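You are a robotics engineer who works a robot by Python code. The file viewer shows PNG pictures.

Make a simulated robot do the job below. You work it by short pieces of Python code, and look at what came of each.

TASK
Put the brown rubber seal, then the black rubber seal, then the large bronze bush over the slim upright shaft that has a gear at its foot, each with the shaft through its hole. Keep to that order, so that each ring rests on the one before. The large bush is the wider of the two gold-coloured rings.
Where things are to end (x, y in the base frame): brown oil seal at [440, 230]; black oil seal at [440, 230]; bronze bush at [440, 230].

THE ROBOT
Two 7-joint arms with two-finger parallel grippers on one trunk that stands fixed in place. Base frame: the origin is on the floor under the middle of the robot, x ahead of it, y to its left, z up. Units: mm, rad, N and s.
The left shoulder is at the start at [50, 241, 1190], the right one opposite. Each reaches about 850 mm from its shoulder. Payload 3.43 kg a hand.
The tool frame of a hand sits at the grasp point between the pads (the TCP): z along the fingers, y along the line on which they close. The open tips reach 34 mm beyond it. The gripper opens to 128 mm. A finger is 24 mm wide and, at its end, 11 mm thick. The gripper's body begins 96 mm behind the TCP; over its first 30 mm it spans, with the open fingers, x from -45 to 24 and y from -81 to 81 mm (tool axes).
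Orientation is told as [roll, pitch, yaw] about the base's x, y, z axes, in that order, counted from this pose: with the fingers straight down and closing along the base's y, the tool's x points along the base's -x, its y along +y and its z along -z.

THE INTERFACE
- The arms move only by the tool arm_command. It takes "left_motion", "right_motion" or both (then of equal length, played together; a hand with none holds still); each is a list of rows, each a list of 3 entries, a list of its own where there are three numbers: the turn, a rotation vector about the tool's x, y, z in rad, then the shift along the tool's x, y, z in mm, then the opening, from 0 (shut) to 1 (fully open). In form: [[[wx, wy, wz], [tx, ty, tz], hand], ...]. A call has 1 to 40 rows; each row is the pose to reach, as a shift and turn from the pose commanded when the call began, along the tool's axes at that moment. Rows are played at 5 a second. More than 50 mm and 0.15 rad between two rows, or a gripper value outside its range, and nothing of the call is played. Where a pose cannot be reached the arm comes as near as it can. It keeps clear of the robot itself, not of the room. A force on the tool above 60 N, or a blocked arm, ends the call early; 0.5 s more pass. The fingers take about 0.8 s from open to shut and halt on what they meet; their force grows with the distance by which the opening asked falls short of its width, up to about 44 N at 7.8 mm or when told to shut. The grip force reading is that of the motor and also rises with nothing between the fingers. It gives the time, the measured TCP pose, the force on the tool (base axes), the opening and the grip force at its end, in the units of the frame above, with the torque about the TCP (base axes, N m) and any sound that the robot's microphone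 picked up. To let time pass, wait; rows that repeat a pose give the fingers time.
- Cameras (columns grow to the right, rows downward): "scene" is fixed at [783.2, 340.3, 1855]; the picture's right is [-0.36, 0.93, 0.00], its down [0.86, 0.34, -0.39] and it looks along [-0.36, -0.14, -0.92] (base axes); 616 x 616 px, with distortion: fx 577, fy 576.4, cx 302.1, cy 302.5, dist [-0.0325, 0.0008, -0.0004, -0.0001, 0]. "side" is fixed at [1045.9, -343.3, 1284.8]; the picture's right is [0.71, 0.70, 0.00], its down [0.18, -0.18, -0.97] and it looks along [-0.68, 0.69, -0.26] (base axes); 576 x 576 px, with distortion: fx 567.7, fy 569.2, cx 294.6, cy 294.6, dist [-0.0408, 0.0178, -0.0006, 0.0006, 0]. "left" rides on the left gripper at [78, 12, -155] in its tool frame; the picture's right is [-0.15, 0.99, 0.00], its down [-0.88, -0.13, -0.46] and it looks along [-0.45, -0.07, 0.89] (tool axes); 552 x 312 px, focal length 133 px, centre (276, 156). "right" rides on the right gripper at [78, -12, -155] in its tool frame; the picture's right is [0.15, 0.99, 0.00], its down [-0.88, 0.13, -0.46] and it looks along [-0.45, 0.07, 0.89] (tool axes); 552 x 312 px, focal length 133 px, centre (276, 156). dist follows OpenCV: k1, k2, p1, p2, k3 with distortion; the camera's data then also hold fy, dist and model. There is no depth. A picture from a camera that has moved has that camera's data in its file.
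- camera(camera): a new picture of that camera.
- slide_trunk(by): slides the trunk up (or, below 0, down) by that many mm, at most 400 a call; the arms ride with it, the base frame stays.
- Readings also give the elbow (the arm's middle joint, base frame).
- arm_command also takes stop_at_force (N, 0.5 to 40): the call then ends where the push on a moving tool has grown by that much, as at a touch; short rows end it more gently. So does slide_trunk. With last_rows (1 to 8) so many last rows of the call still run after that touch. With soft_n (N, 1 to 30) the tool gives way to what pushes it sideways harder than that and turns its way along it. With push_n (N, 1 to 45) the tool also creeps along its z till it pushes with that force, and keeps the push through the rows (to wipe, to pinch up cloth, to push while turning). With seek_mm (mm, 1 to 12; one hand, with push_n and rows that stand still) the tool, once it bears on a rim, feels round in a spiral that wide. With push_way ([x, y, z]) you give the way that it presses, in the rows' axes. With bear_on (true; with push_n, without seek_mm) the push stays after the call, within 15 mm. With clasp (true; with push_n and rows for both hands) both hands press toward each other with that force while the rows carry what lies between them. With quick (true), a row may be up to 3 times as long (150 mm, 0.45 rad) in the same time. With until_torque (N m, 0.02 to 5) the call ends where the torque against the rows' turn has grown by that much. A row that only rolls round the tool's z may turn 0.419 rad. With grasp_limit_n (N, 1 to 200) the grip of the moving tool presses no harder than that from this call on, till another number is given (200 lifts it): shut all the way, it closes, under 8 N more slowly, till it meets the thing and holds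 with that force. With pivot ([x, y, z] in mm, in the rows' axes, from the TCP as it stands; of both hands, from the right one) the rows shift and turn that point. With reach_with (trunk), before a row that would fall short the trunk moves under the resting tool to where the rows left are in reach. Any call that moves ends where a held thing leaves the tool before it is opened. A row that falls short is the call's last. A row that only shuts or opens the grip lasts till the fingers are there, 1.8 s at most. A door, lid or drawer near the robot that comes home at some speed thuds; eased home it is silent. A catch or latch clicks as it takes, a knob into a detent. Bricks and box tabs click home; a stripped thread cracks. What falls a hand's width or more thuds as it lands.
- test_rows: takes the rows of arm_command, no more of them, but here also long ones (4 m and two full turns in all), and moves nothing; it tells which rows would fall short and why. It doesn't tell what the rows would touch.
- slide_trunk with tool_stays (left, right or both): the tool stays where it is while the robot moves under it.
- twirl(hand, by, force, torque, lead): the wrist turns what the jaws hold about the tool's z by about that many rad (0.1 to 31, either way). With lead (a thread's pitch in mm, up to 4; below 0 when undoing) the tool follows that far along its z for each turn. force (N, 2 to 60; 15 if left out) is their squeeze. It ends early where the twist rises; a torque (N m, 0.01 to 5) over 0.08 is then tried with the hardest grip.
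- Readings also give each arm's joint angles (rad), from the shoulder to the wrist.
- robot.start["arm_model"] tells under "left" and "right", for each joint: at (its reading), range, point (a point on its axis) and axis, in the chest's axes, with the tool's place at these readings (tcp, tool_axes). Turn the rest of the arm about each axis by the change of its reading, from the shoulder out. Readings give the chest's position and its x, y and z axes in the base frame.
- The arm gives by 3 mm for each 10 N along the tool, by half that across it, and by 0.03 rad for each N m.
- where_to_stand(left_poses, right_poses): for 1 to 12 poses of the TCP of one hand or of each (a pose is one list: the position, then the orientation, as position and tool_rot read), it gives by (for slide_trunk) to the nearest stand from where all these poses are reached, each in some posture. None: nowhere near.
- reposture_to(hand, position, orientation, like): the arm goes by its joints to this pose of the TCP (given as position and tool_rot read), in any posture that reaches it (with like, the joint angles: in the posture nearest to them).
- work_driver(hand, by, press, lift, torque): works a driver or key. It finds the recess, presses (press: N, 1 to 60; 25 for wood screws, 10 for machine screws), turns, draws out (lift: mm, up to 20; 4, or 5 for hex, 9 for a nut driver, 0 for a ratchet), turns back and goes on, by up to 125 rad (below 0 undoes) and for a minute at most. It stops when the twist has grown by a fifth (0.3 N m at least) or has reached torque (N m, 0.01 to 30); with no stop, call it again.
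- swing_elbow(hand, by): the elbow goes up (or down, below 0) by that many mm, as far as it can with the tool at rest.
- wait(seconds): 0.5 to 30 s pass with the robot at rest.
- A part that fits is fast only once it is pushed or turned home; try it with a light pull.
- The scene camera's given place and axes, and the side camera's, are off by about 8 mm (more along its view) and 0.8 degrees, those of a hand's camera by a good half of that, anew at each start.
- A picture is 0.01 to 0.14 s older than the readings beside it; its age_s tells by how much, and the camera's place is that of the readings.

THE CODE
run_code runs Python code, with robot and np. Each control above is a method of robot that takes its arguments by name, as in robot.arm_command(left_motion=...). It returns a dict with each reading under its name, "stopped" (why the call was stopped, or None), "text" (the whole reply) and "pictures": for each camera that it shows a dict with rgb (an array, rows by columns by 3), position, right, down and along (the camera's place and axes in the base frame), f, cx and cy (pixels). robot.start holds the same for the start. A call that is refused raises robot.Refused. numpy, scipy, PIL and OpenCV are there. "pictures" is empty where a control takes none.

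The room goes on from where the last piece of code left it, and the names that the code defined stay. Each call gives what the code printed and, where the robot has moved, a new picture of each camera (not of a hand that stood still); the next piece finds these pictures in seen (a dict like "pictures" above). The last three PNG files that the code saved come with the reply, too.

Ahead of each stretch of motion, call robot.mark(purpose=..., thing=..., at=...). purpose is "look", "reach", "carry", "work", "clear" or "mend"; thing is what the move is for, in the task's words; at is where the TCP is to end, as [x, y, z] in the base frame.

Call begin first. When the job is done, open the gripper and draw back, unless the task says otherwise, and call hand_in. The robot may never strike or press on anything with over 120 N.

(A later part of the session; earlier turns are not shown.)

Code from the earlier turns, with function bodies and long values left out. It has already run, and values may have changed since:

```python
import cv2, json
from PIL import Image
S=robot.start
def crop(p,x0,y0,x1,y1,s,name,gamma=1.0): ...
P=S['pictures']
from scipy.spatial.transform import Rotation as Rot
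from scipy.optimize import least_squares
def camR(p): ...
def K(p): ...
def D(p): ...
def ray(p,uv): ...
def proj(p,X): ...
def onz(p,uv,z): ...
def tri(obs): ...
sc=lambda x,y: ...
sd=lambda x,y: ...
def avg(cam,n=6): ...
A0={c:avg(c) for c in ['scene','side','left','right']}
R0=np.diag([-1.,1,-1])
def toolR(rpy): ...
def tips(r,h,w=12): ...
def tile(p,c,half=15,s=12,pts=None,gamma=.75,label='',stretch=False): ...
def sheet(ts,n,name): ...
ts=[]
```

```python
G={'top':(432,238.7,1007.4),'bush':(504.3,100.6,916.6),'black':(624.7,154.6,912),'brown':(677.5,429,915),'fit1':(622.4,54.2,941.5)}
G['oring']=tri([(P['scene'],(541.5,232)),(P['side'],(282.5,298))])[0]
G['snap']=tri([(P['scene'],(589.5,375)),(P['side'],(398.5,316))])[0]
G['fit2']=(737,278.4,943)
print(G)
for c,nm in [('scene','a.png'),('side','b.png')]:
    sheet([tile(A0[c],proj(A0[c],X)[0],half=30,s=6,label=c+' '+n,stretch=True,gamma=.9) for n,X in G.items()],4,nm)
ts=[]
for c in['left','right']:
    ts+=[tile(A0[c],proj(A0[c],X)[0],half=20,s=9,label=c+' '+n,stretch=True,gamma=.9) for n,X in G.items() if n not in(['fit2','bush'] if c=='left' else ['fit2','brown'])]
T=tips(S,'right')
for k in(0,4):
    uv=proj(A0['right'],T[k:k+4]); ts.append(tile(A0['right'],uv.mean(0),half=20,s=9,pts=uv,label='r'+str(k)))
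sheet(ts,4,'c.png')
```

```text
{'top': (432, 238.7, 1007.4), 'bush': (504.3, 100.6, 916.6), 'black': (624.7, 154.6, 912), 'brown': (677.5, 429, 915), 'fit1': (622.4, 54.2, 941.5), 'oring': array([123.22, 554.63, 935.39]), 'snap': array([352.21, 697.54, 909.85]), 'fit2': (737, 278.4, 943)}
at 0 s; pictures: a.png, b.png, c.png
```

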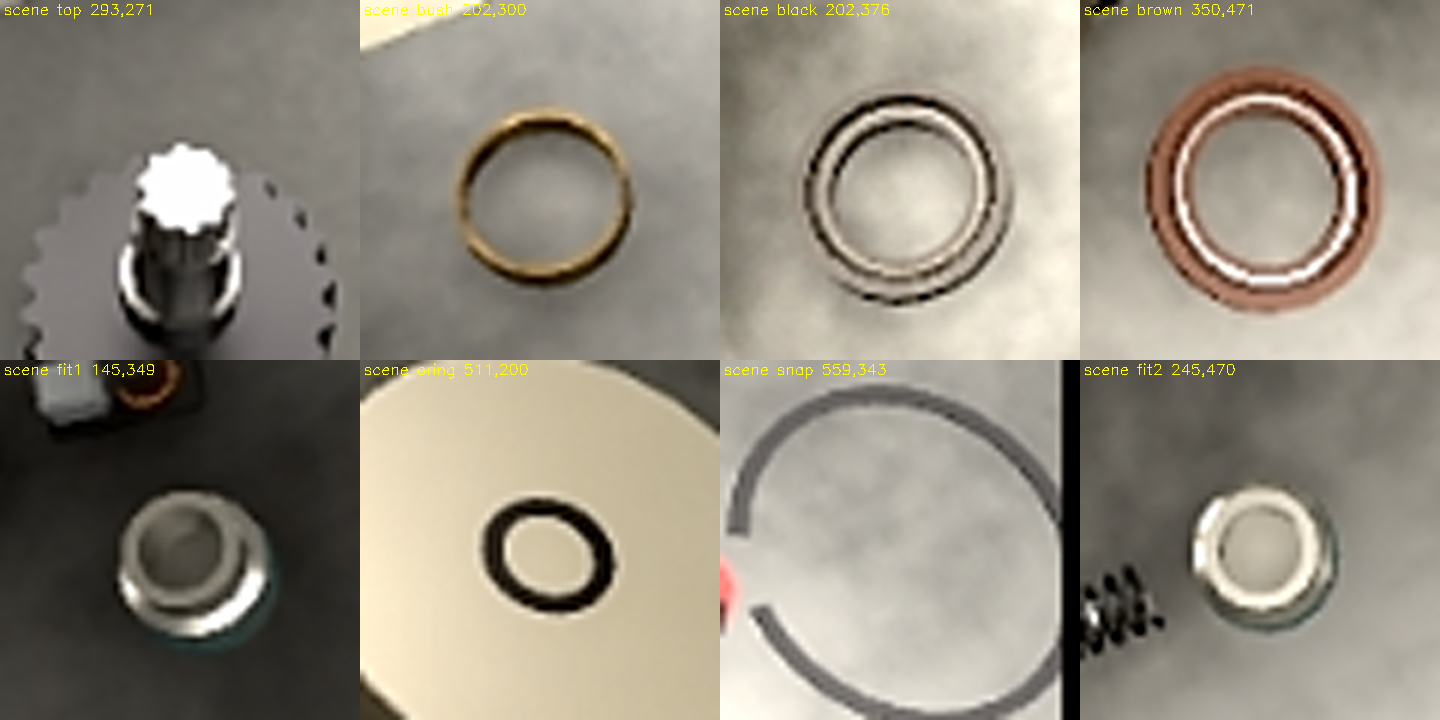

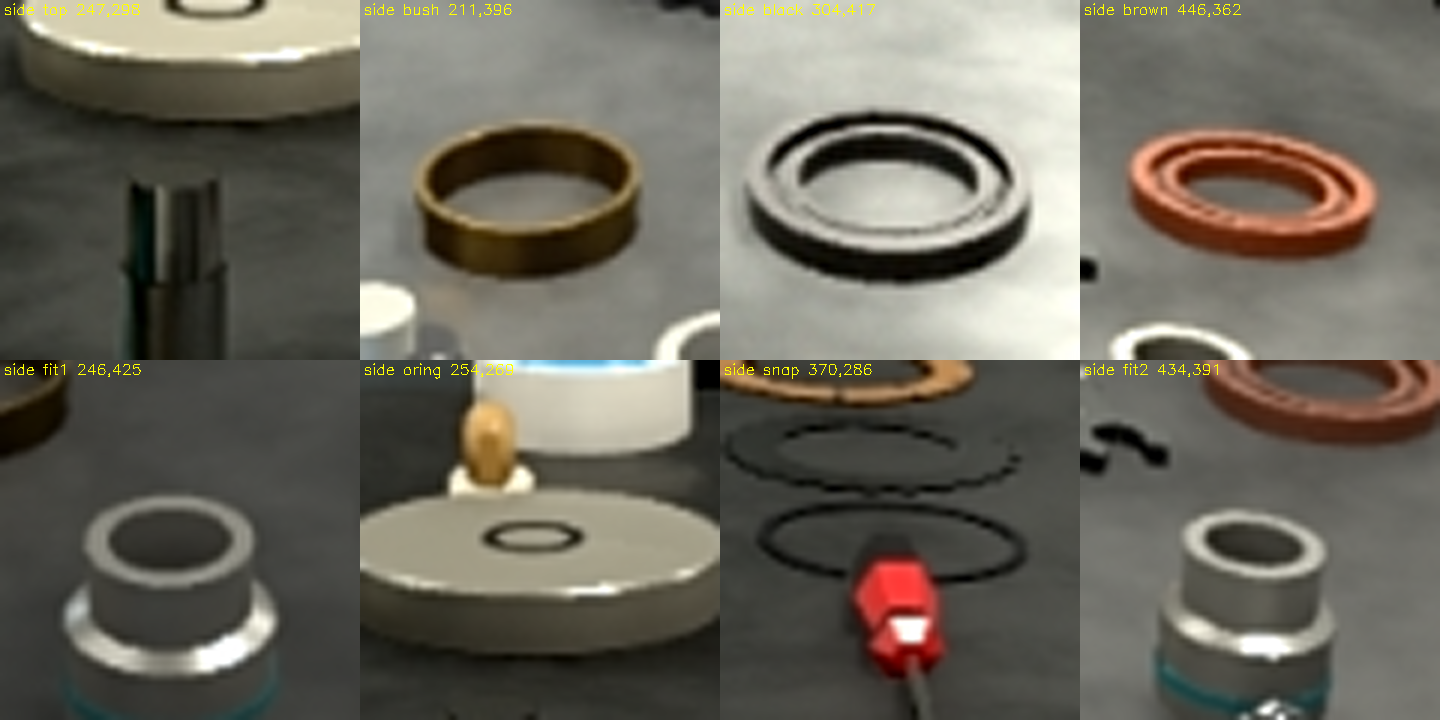

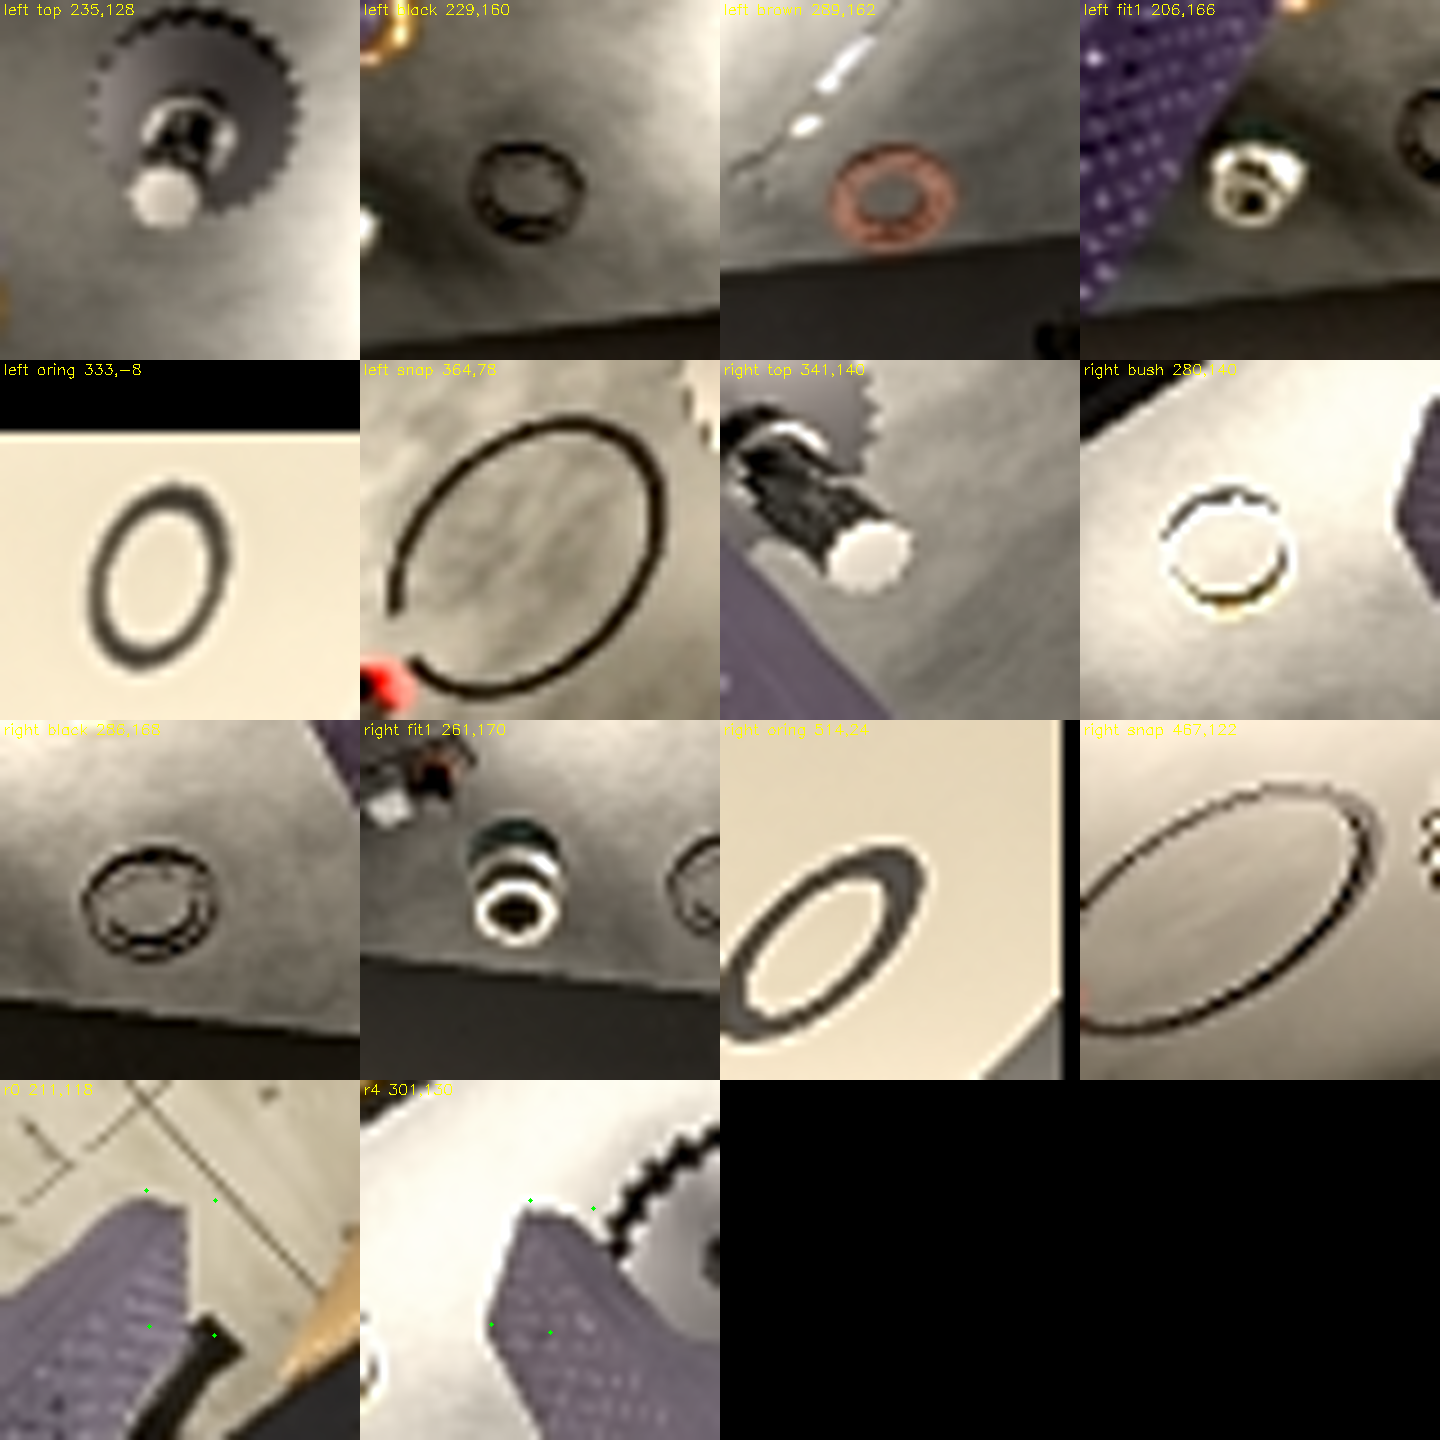

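```python
def tp(x0,y0,X,Y,s,T=360): return (x0+((X%T)+.5)/s-.5,y0+((Y%T)+.5)/s-.5)
FR={0:S}   # frame -> readings
OB=[]  # (frame,cam,point,uv,sigma)
def ob(f,c,n,uv,sg=.35): OB.append((f,c,n,np.array(uv,float),sg))
for n,a in {'top':(293,271,185.5,188),'bush':(202,300,545,192),'black':(202,376,903,192),'brown':(350,471,1266,189),'fit1':(145,349,182,552),'oring':(511,200,549,555),'fit2':(245,470,1261,547)}.items(): ob(0,'scene',n,tp(*a,6))
ob(0,'scene','snapA',tp(559,343,738,536,6),.6);ob(0,'scene','snapB',tp(559,343,759,606,6),.6)
for n,a in {'top':(247,298,174,172),'bush':(211,396,528,177),'black':(304,417,889,179),'brown':(446,362,1254,180),'fit1':(246,425,170,541),'oring':(254,269,533,536),'fit2':(434,391,1254,544)}.items(): ob(0,'side',n,tp(*a,6))
for n,a in {'top':(235,128,165,197),'black':(229,160,527,195),'brown':(289,162,894,200),'fit1':(206,166,1247,197),'oring':(333,-8,160,578)}.items(): ob(0,'left',n,tp(*a,9))
ob(0,'left','snapA',tp(364,78,395,616,9),.5);ob(0,'left','snapB',tp(364,78,412,659,9),.5)
for n,a in {'top':(341,140,869,557),'bush':(280,140,1229,556),'black':(283,168,151,909),'fit1':(261,170,516,912),'oring':(514,24,822,942)}.items(): ob(0,'right',n,tp(*a,9),.35 if n!='oring' else .8)
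# finger corners: (hand, side, xsign, outer)
def F(h,s,x,o): return ('F',h,s,x,o)
for c,n,a in [('scene',F('right',-1,-1,0),(135,152,228,264)),('scene',F('right',-1,1,0),(135,152,314,116)),
 ('scene',F('right',1,-1,0),(218,180,532,245)),('scene',F('right',1,-1,1),(218,180,610,268)),('scene',F('right',1,1,1),(218,180,688,122)),
 ('scene',F('left',-1,-1,1),(346,167,898,237)),('scene',F('left',-1,-1,0),(346,167,985,266)),
 ('scene',F('left',1,-1,0),(449,200,1277,251)),('scene',F('left',1,-1,1),(449,200,1373,279)),
 ('side',F('right',-1,1,1),(44,261,48,498)),('side',F('right',-1,-1,1),(44,261,138,538)),('side',F('right',-1,-1,0),(44,261,248,524)),
 ('side',F('right',1,1,0),(143,245,430,507)),('side',F('right',1,-1,0),(143,245,543,538)),('side',F('right',1,-1,1),(143,245,615,522)),
 ('side',F('left',-1,1,1),(228,170,804,517)),('side',F('left',-1,-1,0),(228,170,978,522)),
 ('side',F('left',1,1,0),(289,166,1162,524)),('side',F('left',1,-1,1),(289,166,1331,525)),
 ('left',F('left',-1,1,0),(217,136,884,788)),('left',F('left',-1,-1,0),(217,136,937,960)),
 ('left',F('left',1,1,0),(307,124,1238,790)),('left',F('left',1,-1,0),(307,124,1238,972)),
 ('left',F('right',-1,1,0),(104,148,113,843)),('left',F('right',-1,-1,0),(104,148,191,940)),
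 ('left',F('right',1,1,1),(157,141,503,833)),('left',F('right',1,-1,1),(157,141,563,937))]:
    ob(0,c,n,tp(*a,12),.45 if not n[4] else .6)
for n,a in [(F('right',-1,1,0),(211,118,187,1204)),(F('right',-1,-1,0),(211,118,189,1335)),(F('right',1,1,0),(301,130,524,1207)),(F('right',1,-1,0),(301,130,485,1328))]:
    ob(0,'right',n,tp(*a,9),.5)
MOUNT={}
for h in['left','right']:
    R=toolR(S[h+'_tool_rot']);MOUNT[h]=(R.T@(P[h]['position']-S[h+'_position']),camR(P[h])@R)
print(MOUNT)
def mk(p,pos,R):
    q=dict(p);q['position']=pos;q['right'],q['down'],q['along']=R;return q
def fproj(p,pos,R,X):
    x=R@(X-pos);a,b=x[0]/x[2],x[1]/x[2];k1,k2,p1,p2,k3=D(p);r2=a*a+b*b;g=1+k1*r2+k2*r2*r2
    return np.array([p['f']*(a*g+2*p1*a*b+p2*(r2+2*a*a))+p['cx'],p.get('fy',p['f'])*(b*g+p1*(r2+2*b*b)+2*p2*a*b)+p['cy']])
CAMS=['scene','side','left','right']
G.update(snapA=(330,655,908),snapB=(350,650,908))
EXTRA=[]
def solve(verbose=True):
    global SOL
    names=sorted({o[2] for o in OB if isinstance(o[2],str)})
    hf=sorted({(o[0],o[1]) for o in OB if o[1] in MOUNT}|{(o[0],o[2][1]) for o in OB if not isinstance(o[2],str)})
    def unpack(x):
        s={'cam':{c:x[6*i:6*i+6] for i,c in enumerate(CAMS)},'geo':x[24:29]};k=29
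        s['pt']={n:x[k+3*i:k+3*i+3] for i,n in enumerate(names)};k+=3*len(names)
        s['hf']={n:x[k+6*i:k+6*i+6] for i,n in enumerate(hf)};return s
    def res(x,show=False):
        s=unpack(x);r=[];HP={};CP={}
        for (f,h),d in s['hf'].items():
            HP[f,h]=(np.array(FR[f][h+'_position'])+d[:3],Rot.from_rotvec(d[3:]*1e-3).as_matrix()@toolR(FR[f][h+'_tool_rot']))
            r+=list(d[:3]/.4)+list(d[3:]/1.5)
        for f,c,n,uv,sg in OB:
            if (f,c) not in CP: CP[f,c]=campose(s,c,HP.get((f,c)))
            if isinstance(n,str): X=s['pt'][n]
            else:
                _,h,sd_,xs,o=n;t,R=HP[f,h];g=s['geo']
                X=t+R@np.array([xs*(12+g[o]),sd_*(FR[f][h+'_finger_gap']/2+(11+g[2])*o),34+g[3]])
            e=fproj(P[c],*CP[f,c],X)+(s['geo'][4] if c in MOUNT else 0)-uv;r+=list(e/sg)
            if show and np.abs(e/sg).max()>1.8: print('res',f,c,n,e)
        for c,d in s['cam'].items():
            k=1 if c in('scene','side') else .55
            r+=list(d[:3]/(k*np.array([5,5,8])))+list(d[3:]/(k*9))
        r+=list((s['geo']-[0,0,0,0,-.4])/[.6,1,1,.5,.3])
        for fn in EXTRA: r+=list(fn(s))
        return np.array(r)
    x0=np.concatenate([np.zeros(29)]+[np.array(G[n],float) for n in names]+[np.zeros(6*len(hf))])
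    o=least_squares(res,x0,loss='soft_l1',f_scale=2);SOL=unpack(o.x)
    sg=unpack(np.sqrt(np.diag(np.linalg.inv(o.jac.T@o.jac))))
    for n in names:G[n]=SOL['pt'][n]
    if verbose:
        res(o.x,True);print('cost',o.cost,len(OB)*2)
        for c in CAMS:print(c,SOL['cam'][c],sg['cam'][c])
        print('geo',SOL['geo'])
        for n in names:print(n,SOL['pt'][n],sg['pt'][n])
def campose(s,c,hp=None):
    d=s['cam'][c]
    if c in MOUNT: pos=hp[0]+hp[1]@MOUNT[c][0];R=MOUNT[c][1]@hp[1].T
    else: pos=P[c]['position'];R=camR(P[c])
    return pos+R.T@d[:3],Rot.from_rotvec(d[3:]*1e-3).as_matrix()@R
def cal(c,p,r=None):
    q=mk(p,*campose(SOL,c,None if c not in MOUNT else (np.array(r[c+'_position']),toolR(r[c+'_tool_rot']))))
    if c in MOUNT: q['cx']=P[c]['cx']+SOL['geo'][4];q['cy']=P[c]['cy']+SOL['geo'][4]
    return q
solve()
```

```text
{'left': (array([  77.68,   12.46, -154.38]), array([[-0.15,  0.99,  0.  ],
       [-0.88, -0.13, -0.46],
       [-0.45, -0.07,  0.89]])), 'right': (array([  76.46,  -12.36, -155.31]), array([[ 0.15,  0.99, -0.  ],
       [-0.88,  0.13, -0.46],
       [-0.45,  0.07,  0.89]]))}
res 0 right black [2.96 0.08]
res 0 side ('F', 'right', 1, -1, 0) [-0.85 -0.14]
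cost 36.55891589133408 118
scene [ 0.45 -3.24  8.1   3.17 10.05  0.58] [2.41 2.63 1.66 3.23 2.86 1.81]
side [-0.67  3.99  5.08 -1.63 -2.88  1.54] [1.92 2.47 1.8  2.67 2.27 2.69]
left [ 0.32  2.88  9.27 -5.42  1.62  3.14] [0.7  0.83 0.87 3.43 2.48 2.19]
right [ 0.11 -2.46  4.33  3.74 -8.75 -1.91] [0.85 0.89 1.12 3.58 3.08 2.73]
geo [-0.37 -0.51 -0.03 -0.17 -0.55]
black [629.12 147.28 915.91] [1.08 0.88 1.28]
brown [680.26 420.39 918.54] [1.27 1.06 1.62]
bush [510.04  95.32 920.96] [1.   0.78 1.1 ]
fit1 [627.49  49.35 944.63] [1.   0.84 1.21]
fit2 [739.15 270.78 945.07] [1.19 0.98 1.61]
oring [136.65 542.2  939.9 ] [1.65 1.55 1.82]
snapA [372.8  636.99 915.07] [1.8  2.03 3.53]
snapB [390.29 646.88 914.19] [1.78 2.05 3.53]
top [ 438.15  232.32 1010.9 ] [0.8  0.66 0.95]
at 0 s; pictures: none, as the robot has not moved
```

```python
for i,o in enumerate(OB):
    if o[1]=='right' and o[2]=='black': OB[i]=(0,'right','black',o[3]+[3,0],.35)
solve()
def circ(c,r,dz=0,n=36):
    a=np.linspace(0,2*np.pi,n,endpoint=False);return np.array(c)+np.c_[r*np.cos(a),r*np.sin(a),0*a+dz]
DIM={'brown':(31,19.5,8),'black':(28.5,19.5,8),'bush':(25,22.5,12)}
ts=[]
for c in['scene','side']:
    q=cal(c,A0[c])
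    for n,(ro,ri,h) in DIM.items():
        ts.append(tile(q,proj(q,G[n])[0],half=28,s=8,pts=proj(q,np.vstack([circ(G[n],ro),circ(G[n],ri),circ(G[n],ro,-h)])),label=n,stretch=True))
sheet(ts,3,'a.png')
ts=[]
for c in['scene','side']:
    q=cal(c,A0[c]);t=G['top']
    ts.append(tile(q,proj(q,t-[0,0,55])[0],half=45,s=8,pts=proj(q,np.vstack([circ(t,12.5),circ(t,16.5,-80),circ(t,45,-80),circ(t,45,-101)])),stretch=True))
sheet(ts,2,'b.png')

from scipy.spatial.transform import Slerp
from math import comb
CUR=dict(S)
CMD=[np.array(S['left_position'],float),toolR(S['left_tool_rot']),1.0]
def plan(ctrl,R1,g1,vmax=44,nmin=3,rot_span=(0,1),g_span=(0,1),start=None):
    p0,Ra,g0=start or CMD
    C=np.array([p0]+[np.array(c,float) for c in ctrl]);m=len(C)-1
    u=np.linspace(0,1,400);B=sum(comb(m,k)*(u**k*(1-u)**(m-k))[:,None]*C[k] for k in range(m+1))
    return along(B,R1,g1,vmax,nmin,rot_span,g_span,start)
def along(B,R1,g1,vmax=44,nmin=3,rot_span=(0,1),g_span=(0,1),start=None):
    p0,Ra,g0=start or CMD
    L=np.r_[0,np.cumsum(np.linalg.norm(np.diff(B,axis=0),axis=1))]
    rv=Rot.from_matrix(Ra.T@R1).as_rotvec()
    n=int(max(nmin,np.ceil(1.5*L[-1]/vmax),np.ceil(2.25*np.linalg.norm(rv)/.13/(rot_span[1]-rot_span[0]))))
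    sm=lambda t:(lambda x:3*x*x-2*x**3)(np.clip(t,0,1))
    rows=[];W=[]
    for i in range(1,n+1):
        s=sm(i/n);p=np.array([np.interp(s*L[-1],L,B[:,k]) for k in range(3)]);W.append(p)
        a=sm((s-rot_span[0])/(rot_span[1]-rot_span[0]));b=np.clip((s-g_span[0])/(g_span[1]-g_span[0]),0,1)
        rows.append([(rv*a).tolist(),(Ra.T@(p-p0)).tolist(),float(g0+(g1-g0)*b)])
    return dict(rows=rows,end=[B[-1].copy(),R1,g1],way=np.array(W))
def go(pl,**kw):
    global CMD,CUR
    r=robot.arm_command(left_motion=pl['rows'],**kw);CUR=r;CMD=list(pl['end'])
    if r['stopped']: CMD[0]=np.array(r['left_position'],float);CMD[1]=toolR(r['left_tool_rot'])
    print(r['text']);print('aim',pl['end'][0]);return r
def grasp_pose(c,ztab,pitch,yaw,clear=1.0,ahead=None):
    R=toolR([0,pitch,yaw]);fw=np.array([np.cos(yaw),np.sin(yaw),0])
    low=np.array([c[0],c[1],ztab+clear])-fw*ahead
    return low-R@np.array([11.7,0,34]),R
gp,gR=grasp_pose(G['brown'],910,-0.39,0.28,ahead=4)
print(gp)
pl=plan([gp+[-60,-17,150],gp+[0,0,35]],gR,86/128,rot_span=(0,.9),g_span=(.1,.8))
print(pl['way'])
last=[pl['rows'][-1][0],(CMD[1].T@(gp-CMD[0])).tolist(),86/128]
print(robot.test_rows(left_motion=pl['rows']+[last])['text'])
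```

```text
res 0 side ('F', 'right', 1, -1, 0) [-0.84 -0.14]
cost 22.54842107073498 118
scene [ 0.59 -3.26  8.25  3.17 10.18  0.71] [2.41 2.62 1.66 3.21 2.85 1.8 ]
side [-0.69  3.9   5.21 -1.56 -2.87  1.66] [1.92 2.45 1.81 2.65 2.26 2.68]
left [ 0.36  2.89  9.28 -5.11  1.44  3.2 ] [0.7  0.83 0.87 3.39 2.47 2.18]
right [ 0.36 -2.24  4.08  3.17 -7.74 -2.62] [0.84 0.88 1.12 3.51 2.99 2.69]
geo [-0.37 -0.51 -0.04 -0.17 -0.51]
black [628.96 147.54 915.9 ] [1.07 0.86 1.28]
brown [680.19 420.39 918.6 ] [1.27 1.06 1.61]
bush [510.02  95.31 920.99] [0.99 0.78 1.1 ]
fit1 [627.46  49.35 944.66] [1.   0.84 1.21]
fit2 [739.07 270.84 945.12] [1.19 0.98 1.6 ]
oring [136.72 542.09 939.92] [1.64 1.55 1.81]
snapA [372.74 636.89 915.12] [1.79 2.02 3.53]
snapB [390.22 646.78 914.24] [1.78 2.05 3.52]
top [ 438.16  232.28 1010.92] [0.8  0.66 0.95]
[674.32 418.71 946.9 ]
[[ 347.67  322.05 1254.33]
 [ 359.44  325.56 1247.32]
 [ 377.66  331.   1236.3 ]
 [ 401.15  338.01 1221.77]
 [ 428.74  346.24 1204.21]
 [ 459.22  355.32 1184.07]
 [ 491.36  364.88 1161.82]
 [ 523.96  374.57 1137.94]
 [ 555.78  384.   1112.93]
 [ 585.62  392.83 1087.41]
 [ 612.34  400.7  1062.11]
 [ 634.9   407.31 1037.94]
 [ 652.52  412.44 1016.14]
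 [ 664.84  416.    998.3 ]
 [ 671.98  418.04  986.26]
 [ 674.32  418.71  981.9 ]]
left hand would fall short: row 17 (row 17: joint 1, 2 at its end (1 is at the shoulder); short by 24.0 mm and 0.0 rad; another posture of the arm reaches the last pose; with reach_with the robot looks for a place from which the rows are in reach)
at 0 s; pictures: scene, side, a.png, b.png
```

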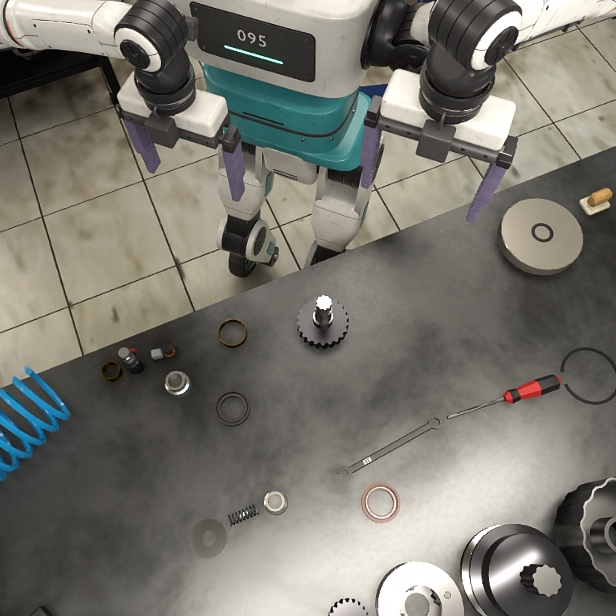

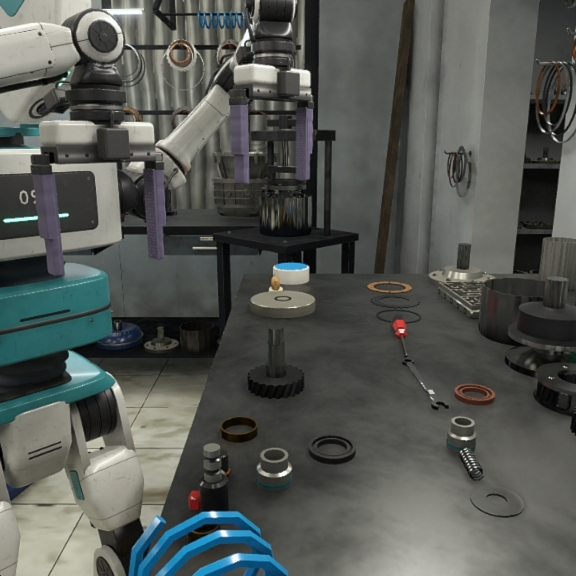

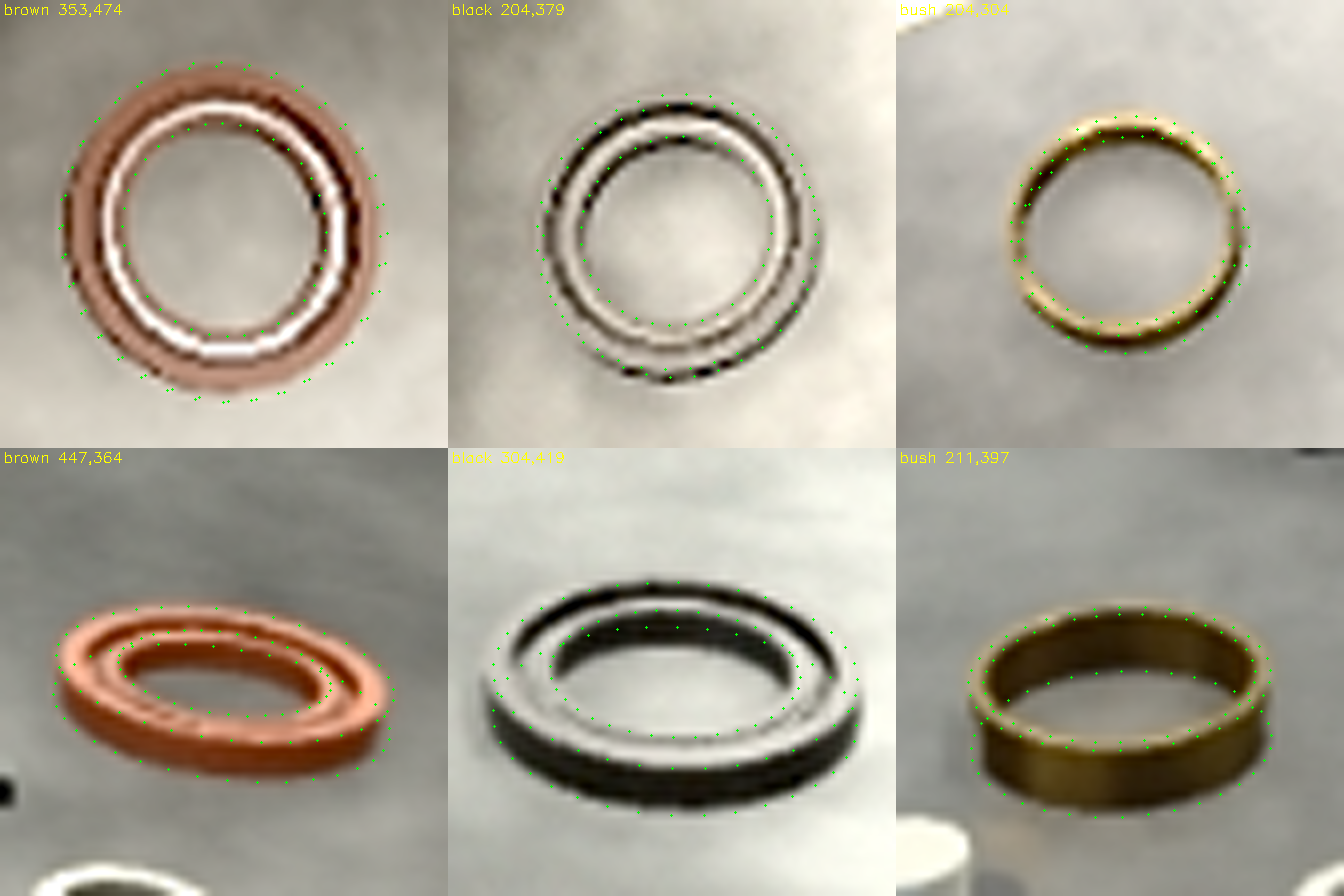

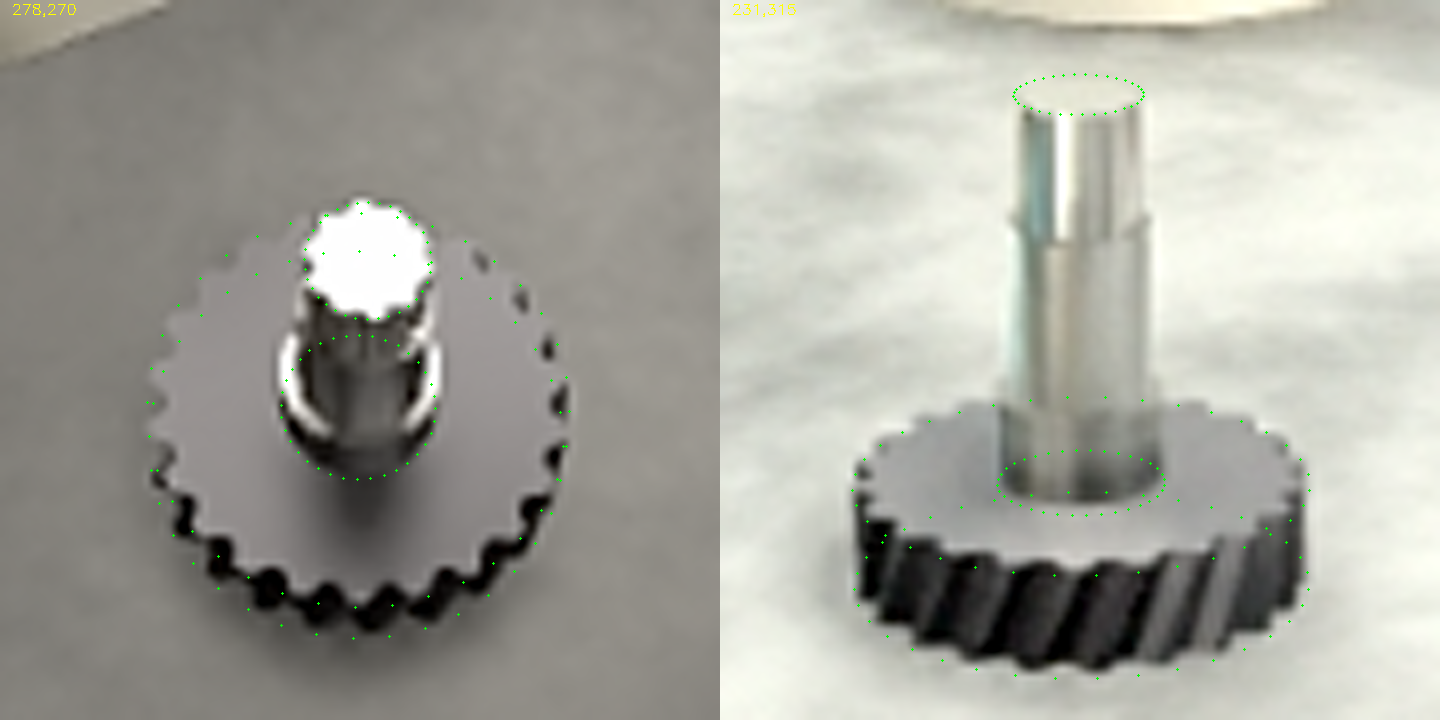

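```python
AM=S['arm_model']
def fk(q,h='left',chest=None):
    m=AM[h];R=np.eye(3);t=np.zeros(3);pts=[]
    for i in range(7):
        a=np.array(m['axis'][i]);p=np.array(m['point'][i]);pts.append(R@p+t)
        Ri=Rot.from_rotvec(a/np.linalg.norm(a)*(q[i]-m['at'][i])).as_matrix()
        t=t+R@(p-Ri@p);R=R@Ri
    c=np.array(chest if chest is not None else CUR['chest position'])
    return R@np.array(m['tcp'])+t+c,R@np.array(m['tool_axes']).T,np.array(pts)+c
def ik(p,R,q0,h='left',w=.5):
    rg=np.array(AM[h]['range'])
    def f(q):
        a,b,_=fk(q,h);return np.r_[a-p,300*Rot.from_matrix(b@R.T).as_rotvec(),w*(q-q0)]
    o=least_squares(f,np.clip(q0,rg[:,0]+.03,rg[:,1]-.03),bounds=(rg[:,0]+.02,rg[:,1]-.02));return o.x,np.linalg.norm(o.fun[:6])
q0=np.array(S['left_joint angles']);p0=np.array(S['left_position'])
for tgt in [(674,419,1010),(660,415,1060),(620,405,1120),(540,380,1170),(450,400,1200)]:
  for seed in [[1.8,.6,-1.6,.9,0,1.3,0],[1.8,.6,-1.6,.9,-1.3,1.3,-2],[2.3,.6,-2.2,.9,-.8,1.5,-2],[1.2,.6,-.9,.9,-2,1.5,-2]]:
    q,e=ik(np.array(tgt,float),gR,np.array(seed,float))
    if e>1: print(tgt,'no',e);continue
    W=np.array([fk(q0+(q-q0)*s)[0] for s in np.linspace(0,1,21)]);d=(tgt-p0)/np.linalg.norm(tgt-p0)
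    dev=np.linalg.norm(np.cross(W-p0,d),axis=1)
    print(tgt,q,'dev',dev.max().round(),'at',W[dev.argmax()],'minz',W[:,2].min().round(),'elbow',fk(q)[2][3])
qs,qd=cal('scene',A0['scene']),cal('side',A0['side'])
print('pulley top',tri([(qs,(546,580)),(qd,(556,279))]))
print('edge',[onz(qs,u,910) for u in[(0,388),(300,269),(616,148)]])
print('wrench',onz(qs,(343,472),913),onz(qs,(436,423),913))
```

```text
(674, 419, 1010) [ 1.92  0.67 -2.2   0.95 -1.29  1.07 -2.65] dev 179.0 at [ 414.46  516.27 1088.97] minz 931.0 elbow [ 290.66  421.74 1265.15]
(674, 419, 1010) [ 1.75  0.73 -1.8   0.95 -1.59  1.21 -2.63] dev 199.0 at [ 423.91  541.77 1080.8 ] minz 951.0 elbow [ 289.78  434.12 1228.42]
(674, 419, 1010) [ 1.98  0.64 -2.34  0.95 -1.17  1.01 -2.67] dev 171.0 at [ 417.76  504.42 1079.72] minz 922.0 elbow [ 291.93  414.03 1278.03]
(674, 419, 1010) [ 1.4   0.69 -1.02  0.95 -2.11  1.48 -2.71] dev 231.0 at [ 432.68  583.96 1090.52] minz 977.0 elbow [ 297.54  425.16 1156.19]
(660, 415, 1060) [ 2.03  0.71 -2.18  1.02 -1.31  1.17 -2.63] dev 179.0 at [ 406.9   511.   1105.68] minz 975.0 elbow [ 275.89  429.79 1287.74]
(660, 415, 1060) [ 1.85  0.77 -1.79  1.02 -1.59  1.32 -2.61] dev 197.0 at [ 415.52  534.55 1098.77] minz 994.0 elbow [ 278.94  441.68 1249.72]
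(660, 415, 1060) [ 2.09  0.66 -2.34  1.02 -1.18  1.1  -2.65] dev 170.0 at [ 411.38  497.77 1095.71] minz 966.0 elbow [ 275.76  420.83 1303.58]
(660, 415, 1060) [ 1.47  0.72 -1.    1.02 -2.1   1.6  -2.68] dev 227.0 at [ 422.88  574.45 1107.62] minz 1016.0 elbow [ 294.5   431.55 1174.91]
(620, 405, 1120) [ 2.18  0.8  -2.12  1.21 -1.38  1.31 -2.54] dev 175.0 at [ 389.44  501.79 1131.49] minz 1038.0 elbow [ 243.09  451.75 1310.52]
(620, 405, 1120) [ 1.97  0.85 -1.75  1.2  -1.6   1.46 -2.52] dev 190.0 at [ 396.27  520.42 1125.39] minz 1051.0 elbow [ 252.1   461.69 1271.88]
(620, 405, 1120) [ 2.28  0.74 -2.34  1.21 -1.23  1.21 -2.57] dev 163.0 at [ 397.08  485.16 1119.58] minz 1028.0 elbow [ 239.07  439.61 1334.93]
(620, 405, 1120) [ 1.53  0.79 -0.96  1.2  -2.06  1.77 -2.6 ] dev 215.0 at [ 401.46  553.76 1131.79] minz 1068.0 elbow [ 280.35  448.96 1191.87]
(540, 380, 1170) [ 2.29  0.98 -1.94  1.55 -1.47  1.54 -2.35] dev 169.0 at [ 354.74  487.29 1162.71] minz 1102.0 elbow [ 196.18  487.88 1308.09]
(540, 380, 1170) [ 2.09  1.   -1.66  1.55 -1.58  1.66 -2.35] dev 176.0 at [ 361.07  495.43 1154.7 ] minz 1108.0 elbow [ 209.29  491.93 1279.12]
(540, 380, 1170) [ 2.53  0.89 -2.32  1.55 -1.29  1.37 -2.39] dev 154.0 at [ 353.86  471.72 1167.59] minz 1095.0 elbow [ 179.49  472.49 1350.87]
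(540, 380, 1170) [ 1.55  0.9  -0.87  1.55 -1.94  1.99 -2.41] dev 191.0 at [ 364.86  515.59 1156.21] minz 1117.0 elbow [ 253.6   475.09 1198.69]
(450, 400, 1200) [ 2.27  1.21 -1.66  1.8  -1.5   1.81 -2.3 ] dev 151.0 at [ 313.36  482.74 1193.64] minz 1145.0 elbow [ 148.2   524.12 1270.85]
(450, 400, 1200) [ 2.15  1.21 -1.51  1.8  -1.53  1.86 -2.3 ] dev 151.0 at [ 319.22  485.25 1183.88] minz 1148.0 elbow [ 155.52  524.2  1260.74]
(450, 400, 1200) [ 2.71  1.15 -2.21  1.8  -1.36  1.63 -2.33] dev 143.0 at [ 314.64  473.53 1192.44] minz 1135.0 elbow [ 120.11  516.87 1313.68]
(450, 400, 1200) [ 1.82  1.18 -1.1   1.8  -1.63  1.99 -2.3 ] dev 151.0 at [ 318.43  486.54 1193.06] minz 1155.0 elbow [ 178.35  520.56 1231.53]
pulley top (array([ 708.41,  627.82, 1065.06]), array([0.2, 0.2]))
edge [array([ 743.34, -231.71,  910.  ]), array([351.94, 156.76, 910.  ]), array([-131.  ,  646.94,  910.  ])]
wrench [658.31 351.39 913.  ] [530.99 465.1  913.  ]
at 0 s; pictures: none, as the robot has not moved
```

```python
pre=gp+[0,0,35];out=[]
for tgt in [(400,420,1180),(450,420,1160),(450,450,1120),(480,450,1100),(500,420,1140),(540,430,1100),(540,460,1100),(580,430,1100)]:
  for pit in[-0.15,-0.39]:
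   for seed in [[2.0,.9,-1.7,1.5,-1.5,1.6,-2.3],[1.6,.9,-1.1,1.5,-1.7,1.7,-2.3]]:
    R=toolR([0,pit,.28]);q,e=ik(np.array(tgt,float),R,np.array(seed,float))
    if e>1: continue
    FKs=[fk(q0+(q-q0)*s) for s in np.linspace(0,1,21)]
    W=np.array([f[0] for f in FKs]);d=(tgt-p0)/np.linalg.norm(tgt-p0)
    dev=np.linalg.norm(np.cross(W-p0,d),axis=1);L=np.linalg.norm(np.diff(W,axis=0),axis=1).sum()+np.linalg.norm(pre-tgt)
    print(tgt,pit,q,'dev',dev.max().round(),'dip',(tgt[2]-W[:,2].min()).round(),'L',L.round(),'maxtilt',max(np.arccos(-f[1][2,2]) for f in FKs).round(2))
print(np.linalg.norm(pre-p0))
```

```text
(400, 420, 1180) -0.15 [ 2.25  1.27 -1.65  1.74 -1.37  1.99 -2.36] dev 124.0 dip 39.0 L 707.0 maxtilt 0.35
(400, 420, 1180) -0.15 [ 2.25  1.27 -1.65  1.74 -1.37  1.99 -2.36] dev 124.0 dip 39.0 L 707.0 maxtilt 0.35
(400, 420, 1180) -0.39 [ 2.22  1.39 -1.55  1.97 -1.5   1.88 -2.31] dev 124.0 dip 32.0 L 694.0 maxtilt 0.39
(400, 420, 1180) -0.39 [ 1.72  1.36 -0.99  1.97 -1.56  1.98 -2.3 ] dev 114.0 dip 21.0 L 664.0 maxtilt 0.39
(450, 420, 1160) -0.15 [ 2.15  1.17 -1.66  1.61 -1.43  1.89 -2.42] dev 146.0 dip 41.0 L 698.0 maxtilt 0.39
(450, 420, 1160) -0.15 [ 1.9   1.16 -1.34  1.61 -1.51  1.99 -2.41] dev 147.0 dip 35.0 L 693.0 maxtilt 0.33
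(450, 420, 1160) -0.39 [ 2.15  1.31 -1.62  1.86 -1.57  1.75 -2.34] dev 144.0 dip 34.0 L 685.0 maxtilt 0.39
(450, 420, 1160) -0.39 [ 1.67  1.27 -1.04  1.86 -1.67  1.9  -2.35] dev 139.0 dip 23.0 L 663.0 maxtilt 0.39
(450, 450, 1120) -0.15 [ 2.08  1.26 -1.69  1.63 -1.48  1.81 -2.5 ] dev 139.0 dip 25.0 L 682.0 maxtilt 0.35
(450, 450, 1120) -0.15 [ 1.62  1.23 -1.1   1.63 -1.62  1.97 -2.49] dev 137.0 dip 14.0 L 668.0 maxtilt 0.25
(450, 450, 1120) -0.39 [ 2.09  1.4  -1.65  1.87 -1.63  1.66 -2.42] dev 139.0 dip 18.0 L 673.0 maxtilt 0.39
(450, 450, 1120) -0.39 [ 1.58  1.39 -1.09  1.87 -1.69  1.76 -2.43] dev 127.0 dip 8.0 L 643.0 maxtilt 0.39
(480, 450, 1100) -0.15 [ 2.03  1.19 -1.72  1.54 -1.5   1.73 -2.53] dev 147.0 dip 25.0 L 676.0 maxtilt 0.37
(480, 450, 1100) -0.15 [ 1.59  1.17 -1.13  1.54 -1.67  1.91 -2.53] dev 149.0 dip 14.0 L 668.0 maxtilt 0.27
(480, 450, 1100) -0.39 [ 2.04  1.34 -1.7   1.8  -1.65  1.57 -2.43] dev 146.0 dip 17.0 L 665.0 maxtilt 0.39
(480, 450, 1100) -0.39 [ 1.54  1.32 -1.12  1.8  -1.75  1.69 -2.44] dev 138.0 dip 7.0 L 642.0 maxtilt 0.39
(500, 420, 1140) -0.15 [ 2.08  1.06 -1.7   1.44 -1.46  1.79 -2.49] dev 160.0 dip 46.0 L 700.0 maxtilt 0.44
(500, 420, 1140) -0.15 [ 1.7   1.03 -1.16  1.44 -1.68  1.99 -2.49] dev 168.0 dip 36.0 L 700.0 maxtilt 0.33
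(500, 420, 1140) -0.39 [ 2.09  1.2  -1.68  1.71 -1.61  1.64 -2.38] dev 157.0 dip 37.0 L 681.0 maxtilt 0.39
(500, 420, 1140) -0.39 [ 1.63  1.17 -1.1   1.71 -1.76  1.82 -2.4 ] dev 157.0 dip 26.0 L 670.0 maxtilt 0.39
(540, 430, 1100) -0.15 [ 1.98  0.99 -1.73  1.29 -1.49  1.68 -2.57] dev 166.0 dip 43.0 L 692.0 maxtilt 0.47
(540, 430, 1100) -0.15 [ 1.63  0.97 -1.18  1.29 -1.75  1.88 -2.58] dev 179.0 dip 31.0 L 697.0 maxtilt 0.36
(540, 430, 1100) -0.39 [ 2.    1.15 -1.73  1.59 -1.65  1.5  -2.43] dev 163.0 dip 32.0 L 670.0 maxtilt 0.39
(540, 430, 1100) -0.39 [ 1.57  1.12 -1.15  1.59 -1.83  1.69 -2.46] dev 167.0 dip 20.0 L 664.0 maxtilt 0.39
(540, 460, 1100) -0.15 [ 1.98  1.01 -1.74  1.22 -1.5   1.68 -2.66] dev 162.0 dip 45.0 L 703.0 maxtilt 0.47
(540, 460, 1100) -0.15 [ 1.64  0.99 -1.19  1.22 -1.77  1.87 -2.67] dev 174.0 dip 31.0 L 704.0 maxtilt 0.37
(540, 460, 1100) -0.39 [ 2.    1.18 -1.73  1.54 -1.65  1.5  -2.52] dev 158.0 dip 31.0 L 676.0 maxtilt 0.4
(540, 460, 1100) -0.39 [ 1.56  1.16 -1.15  1.54 -1.82  1.67 -2.55] dev 160.0 dip 18.0 L 666.0 maxtilt 0.39
(580, 430, 1100) -0.15 [ 1.94  0.85 -1.73  1.06 -1.49  1.66 -2.67] dev 180.0 dip 61.0 L 725.0 maxtilt 0.55
(580, 430, 1100) -0.15 [ 1.67  0.83 -1.22  1.06 -1.8   1.84 -2.68] dev 197.0 dip 47.0 L 733.0 maxtilt 0.44
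(580, 430, 1100) -0.39 [ 1.97  1.03 -1.74  1.41 -1.63  1.46 -2.49] dev 173.0 dip 44.0 L 688.0 maxtilt 0.45
(580, 430, 1100) -0.39 [ 1.59  1.01 -1.18  1.41 -1.87  1.66 -2.53] dev 183.0 dip 31.0 L 689.0 maxtilt 0.39
441.13673054245254
at 0 s; pictures: none, as the robot has not moved
```

```python
via=np.array([470,425,1140.]);q,e=ik(via,gR,np.array([1.75,1.25,-1.25,1.8,-1.7,1.8,-2.4]));print(q,e)
robot.mark(purpose='reach',thing='brown rubber seal',at=gp.round(1).tolist())
r=robot.reposture_to(hand='left',position=via.tolist(),orientation=[0,-0.39,0.28],like=q.tolist());print(r['text']);CUR=r
CMD=[np.array(r['left_position'],float),toolR(r['left_tool_rot']),1.0]
if not r['stopped'] and np.linalg.norm(CMD[0]-via)<5:
    CMD=[via,gR,1.0]
    pl=plan([gp+[-40,0,110],gp+[0,0,35]],gR,86/128,g_span=(.0,.8))
    t=robot.test_rows(left_motion=pl['rows']+[[pl['rows'][-1][0],(CMD[1].T@(gp-CMD[0])).tolist(),86/128]])['text'];print(t)
    if 'would fall short' not in t: go(pl)
```

```text
[ 1.76  1.28 -1.23  1.82 -1.68  1.79 -2.37] 7.461979633722451e-05
t: 3.9
left_position: [470.3, 423.8, 1140.0]
left_tool_rot: [0.001, -0.387, 0.281]
left_wrist_force: [0.6, -0.3, -0.2]
left_moment: [-0.01, 0.05, 0.03]
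left_finger_gap: 127.8
left_grasp_force: 0.0
left_joint angles: [1.737, 1.271, -1.204, 1.81, -1.684, 1.799, -2.372]
left_elbow: [156.7, 532.6, 1214.8]
right_position: [372.2, -0.2, 1165.3]
right_tool_rot: [-0.001, 0.001, 0.0]
right_wrist_force: [-0.5, -0.1, 0.8]
right_moment: [-0.01, 0.01, 0.01]
right_finger_gap: 128.1
right_grasp_force: 0.0
right_joint angles: [1.988, 0.204, -1.365, 1.588, -1.141, 1.833, -1.658]
right_elbow: [328.7, -281.1, 1317.4]
trunk travel left (down, up): [-361.0, 40.0]
chest position: [-0.3, -1.0, 1187.7]
chest axes: [[1.0, 0.0, -0.0001], [0.0, 1.0, 0.0002], [0.0001, -0.0002, 1.0]]
every row is in reach
t: 6.1
left_position: [674.6, 418.0, 980.9]
left_tool_rot: [0.004, -0.39, 0.28]
left_wrist_force: [0.0, 0.2, -0.6]
left_moment: [0.03, 0.02, 0.0]
left_finger_gap: 86.2
left_grasp_force: 0.1
left_joint angles: [1.48, 0.74, -1.332, 0.962, -1.915, 1.332, -2.642]
left_elbow: [290.0, 436.8, 1173.4]
right_position: [372.1, -0.1, 1165.1]
right_tool_rot: [-0.001, 0.001, 0.0]
right_wrist_force: [-0.9, -0.1, -0.3]
right_moment: [-0.01, 0.02, 0.0]
right_finger_gap: 128.1
right_grasp_force: 0.1
right_joint angles: [1.988, 0.206, -1.367, 1.588, -1.143, 1.833, -1.658]
right_elbow: [328.7, -281.1, 1317.4]
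left joints allow a turn about the tool's z of: [0.349, -5.76]
trunk travel left (down, up): [-361.0, 40.0]
chest position: [-0.3, -0.9, 1187.7]
chest axes: [[1.0, 0.0, -0.0001], [0.0, 1.0, 0.0], [0.0001, 0.0, 1.0]]
aim [674.32 418.71 981.9 ]
at 6 s; pictures: scene, left, side
```

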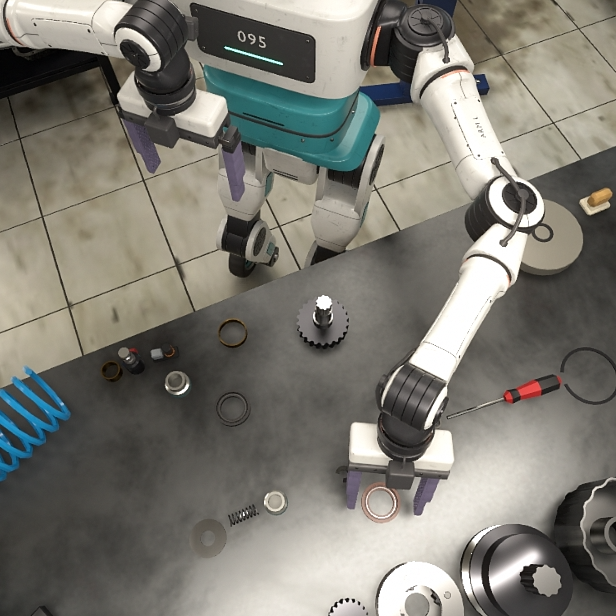

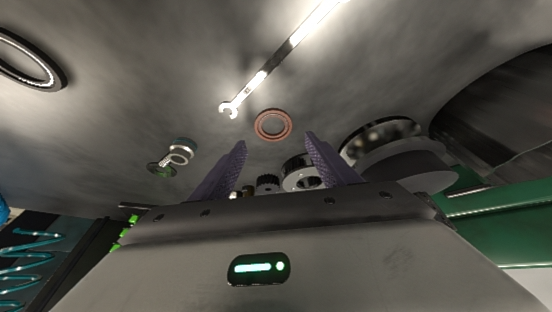

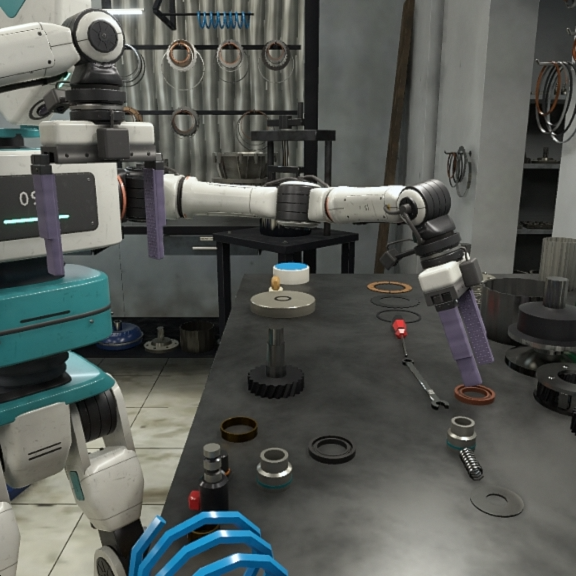

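```python
DIM={'brown':(30,20,8),'black':(28,19,7),'bush':(24.5,22,11)}
def snap(f):
    A={c:avg(c,4) for c in['scene','side','left']};FR[f]=CUR;IM[f]=A;return A
IM={0:A0}
A1=snap(1)
def show(f,name='a.png',rings=('brown',),extra=None):
    ts=[];r=FR[f]
    for c in['scene','side','left']:
        q=cal(c,IM[f][c],r);T=tips(r,'left',11.6)
        for k in(0,4):
            uv=proj(q,T[k:k+4]);ts.append(tile(q,uv.mean(0),pts=uv,label=c+str(k),stretch=True))
        for n in rings:
            ro,ri,h=DIM[n.rstrip('0123456789')]
            ts.append(tile(q,proj(q,G[n])[0],half=30,s=6,pts=proj(q,np.vstack([circ(G[n],ro),circ(G[n],ri)])),label=n,stretch=True))
        if extra: ts.append(tile(q,proj(q,G[extra])[0],half=15,s=12,pts=proj(q,G[extra]),label=extra,stretch=True))
    sheet(ts,2+len(rings)+bool(extra),name)
show(1,extra='fit2')
```

```text
at 6 s; pictures: a.png
```

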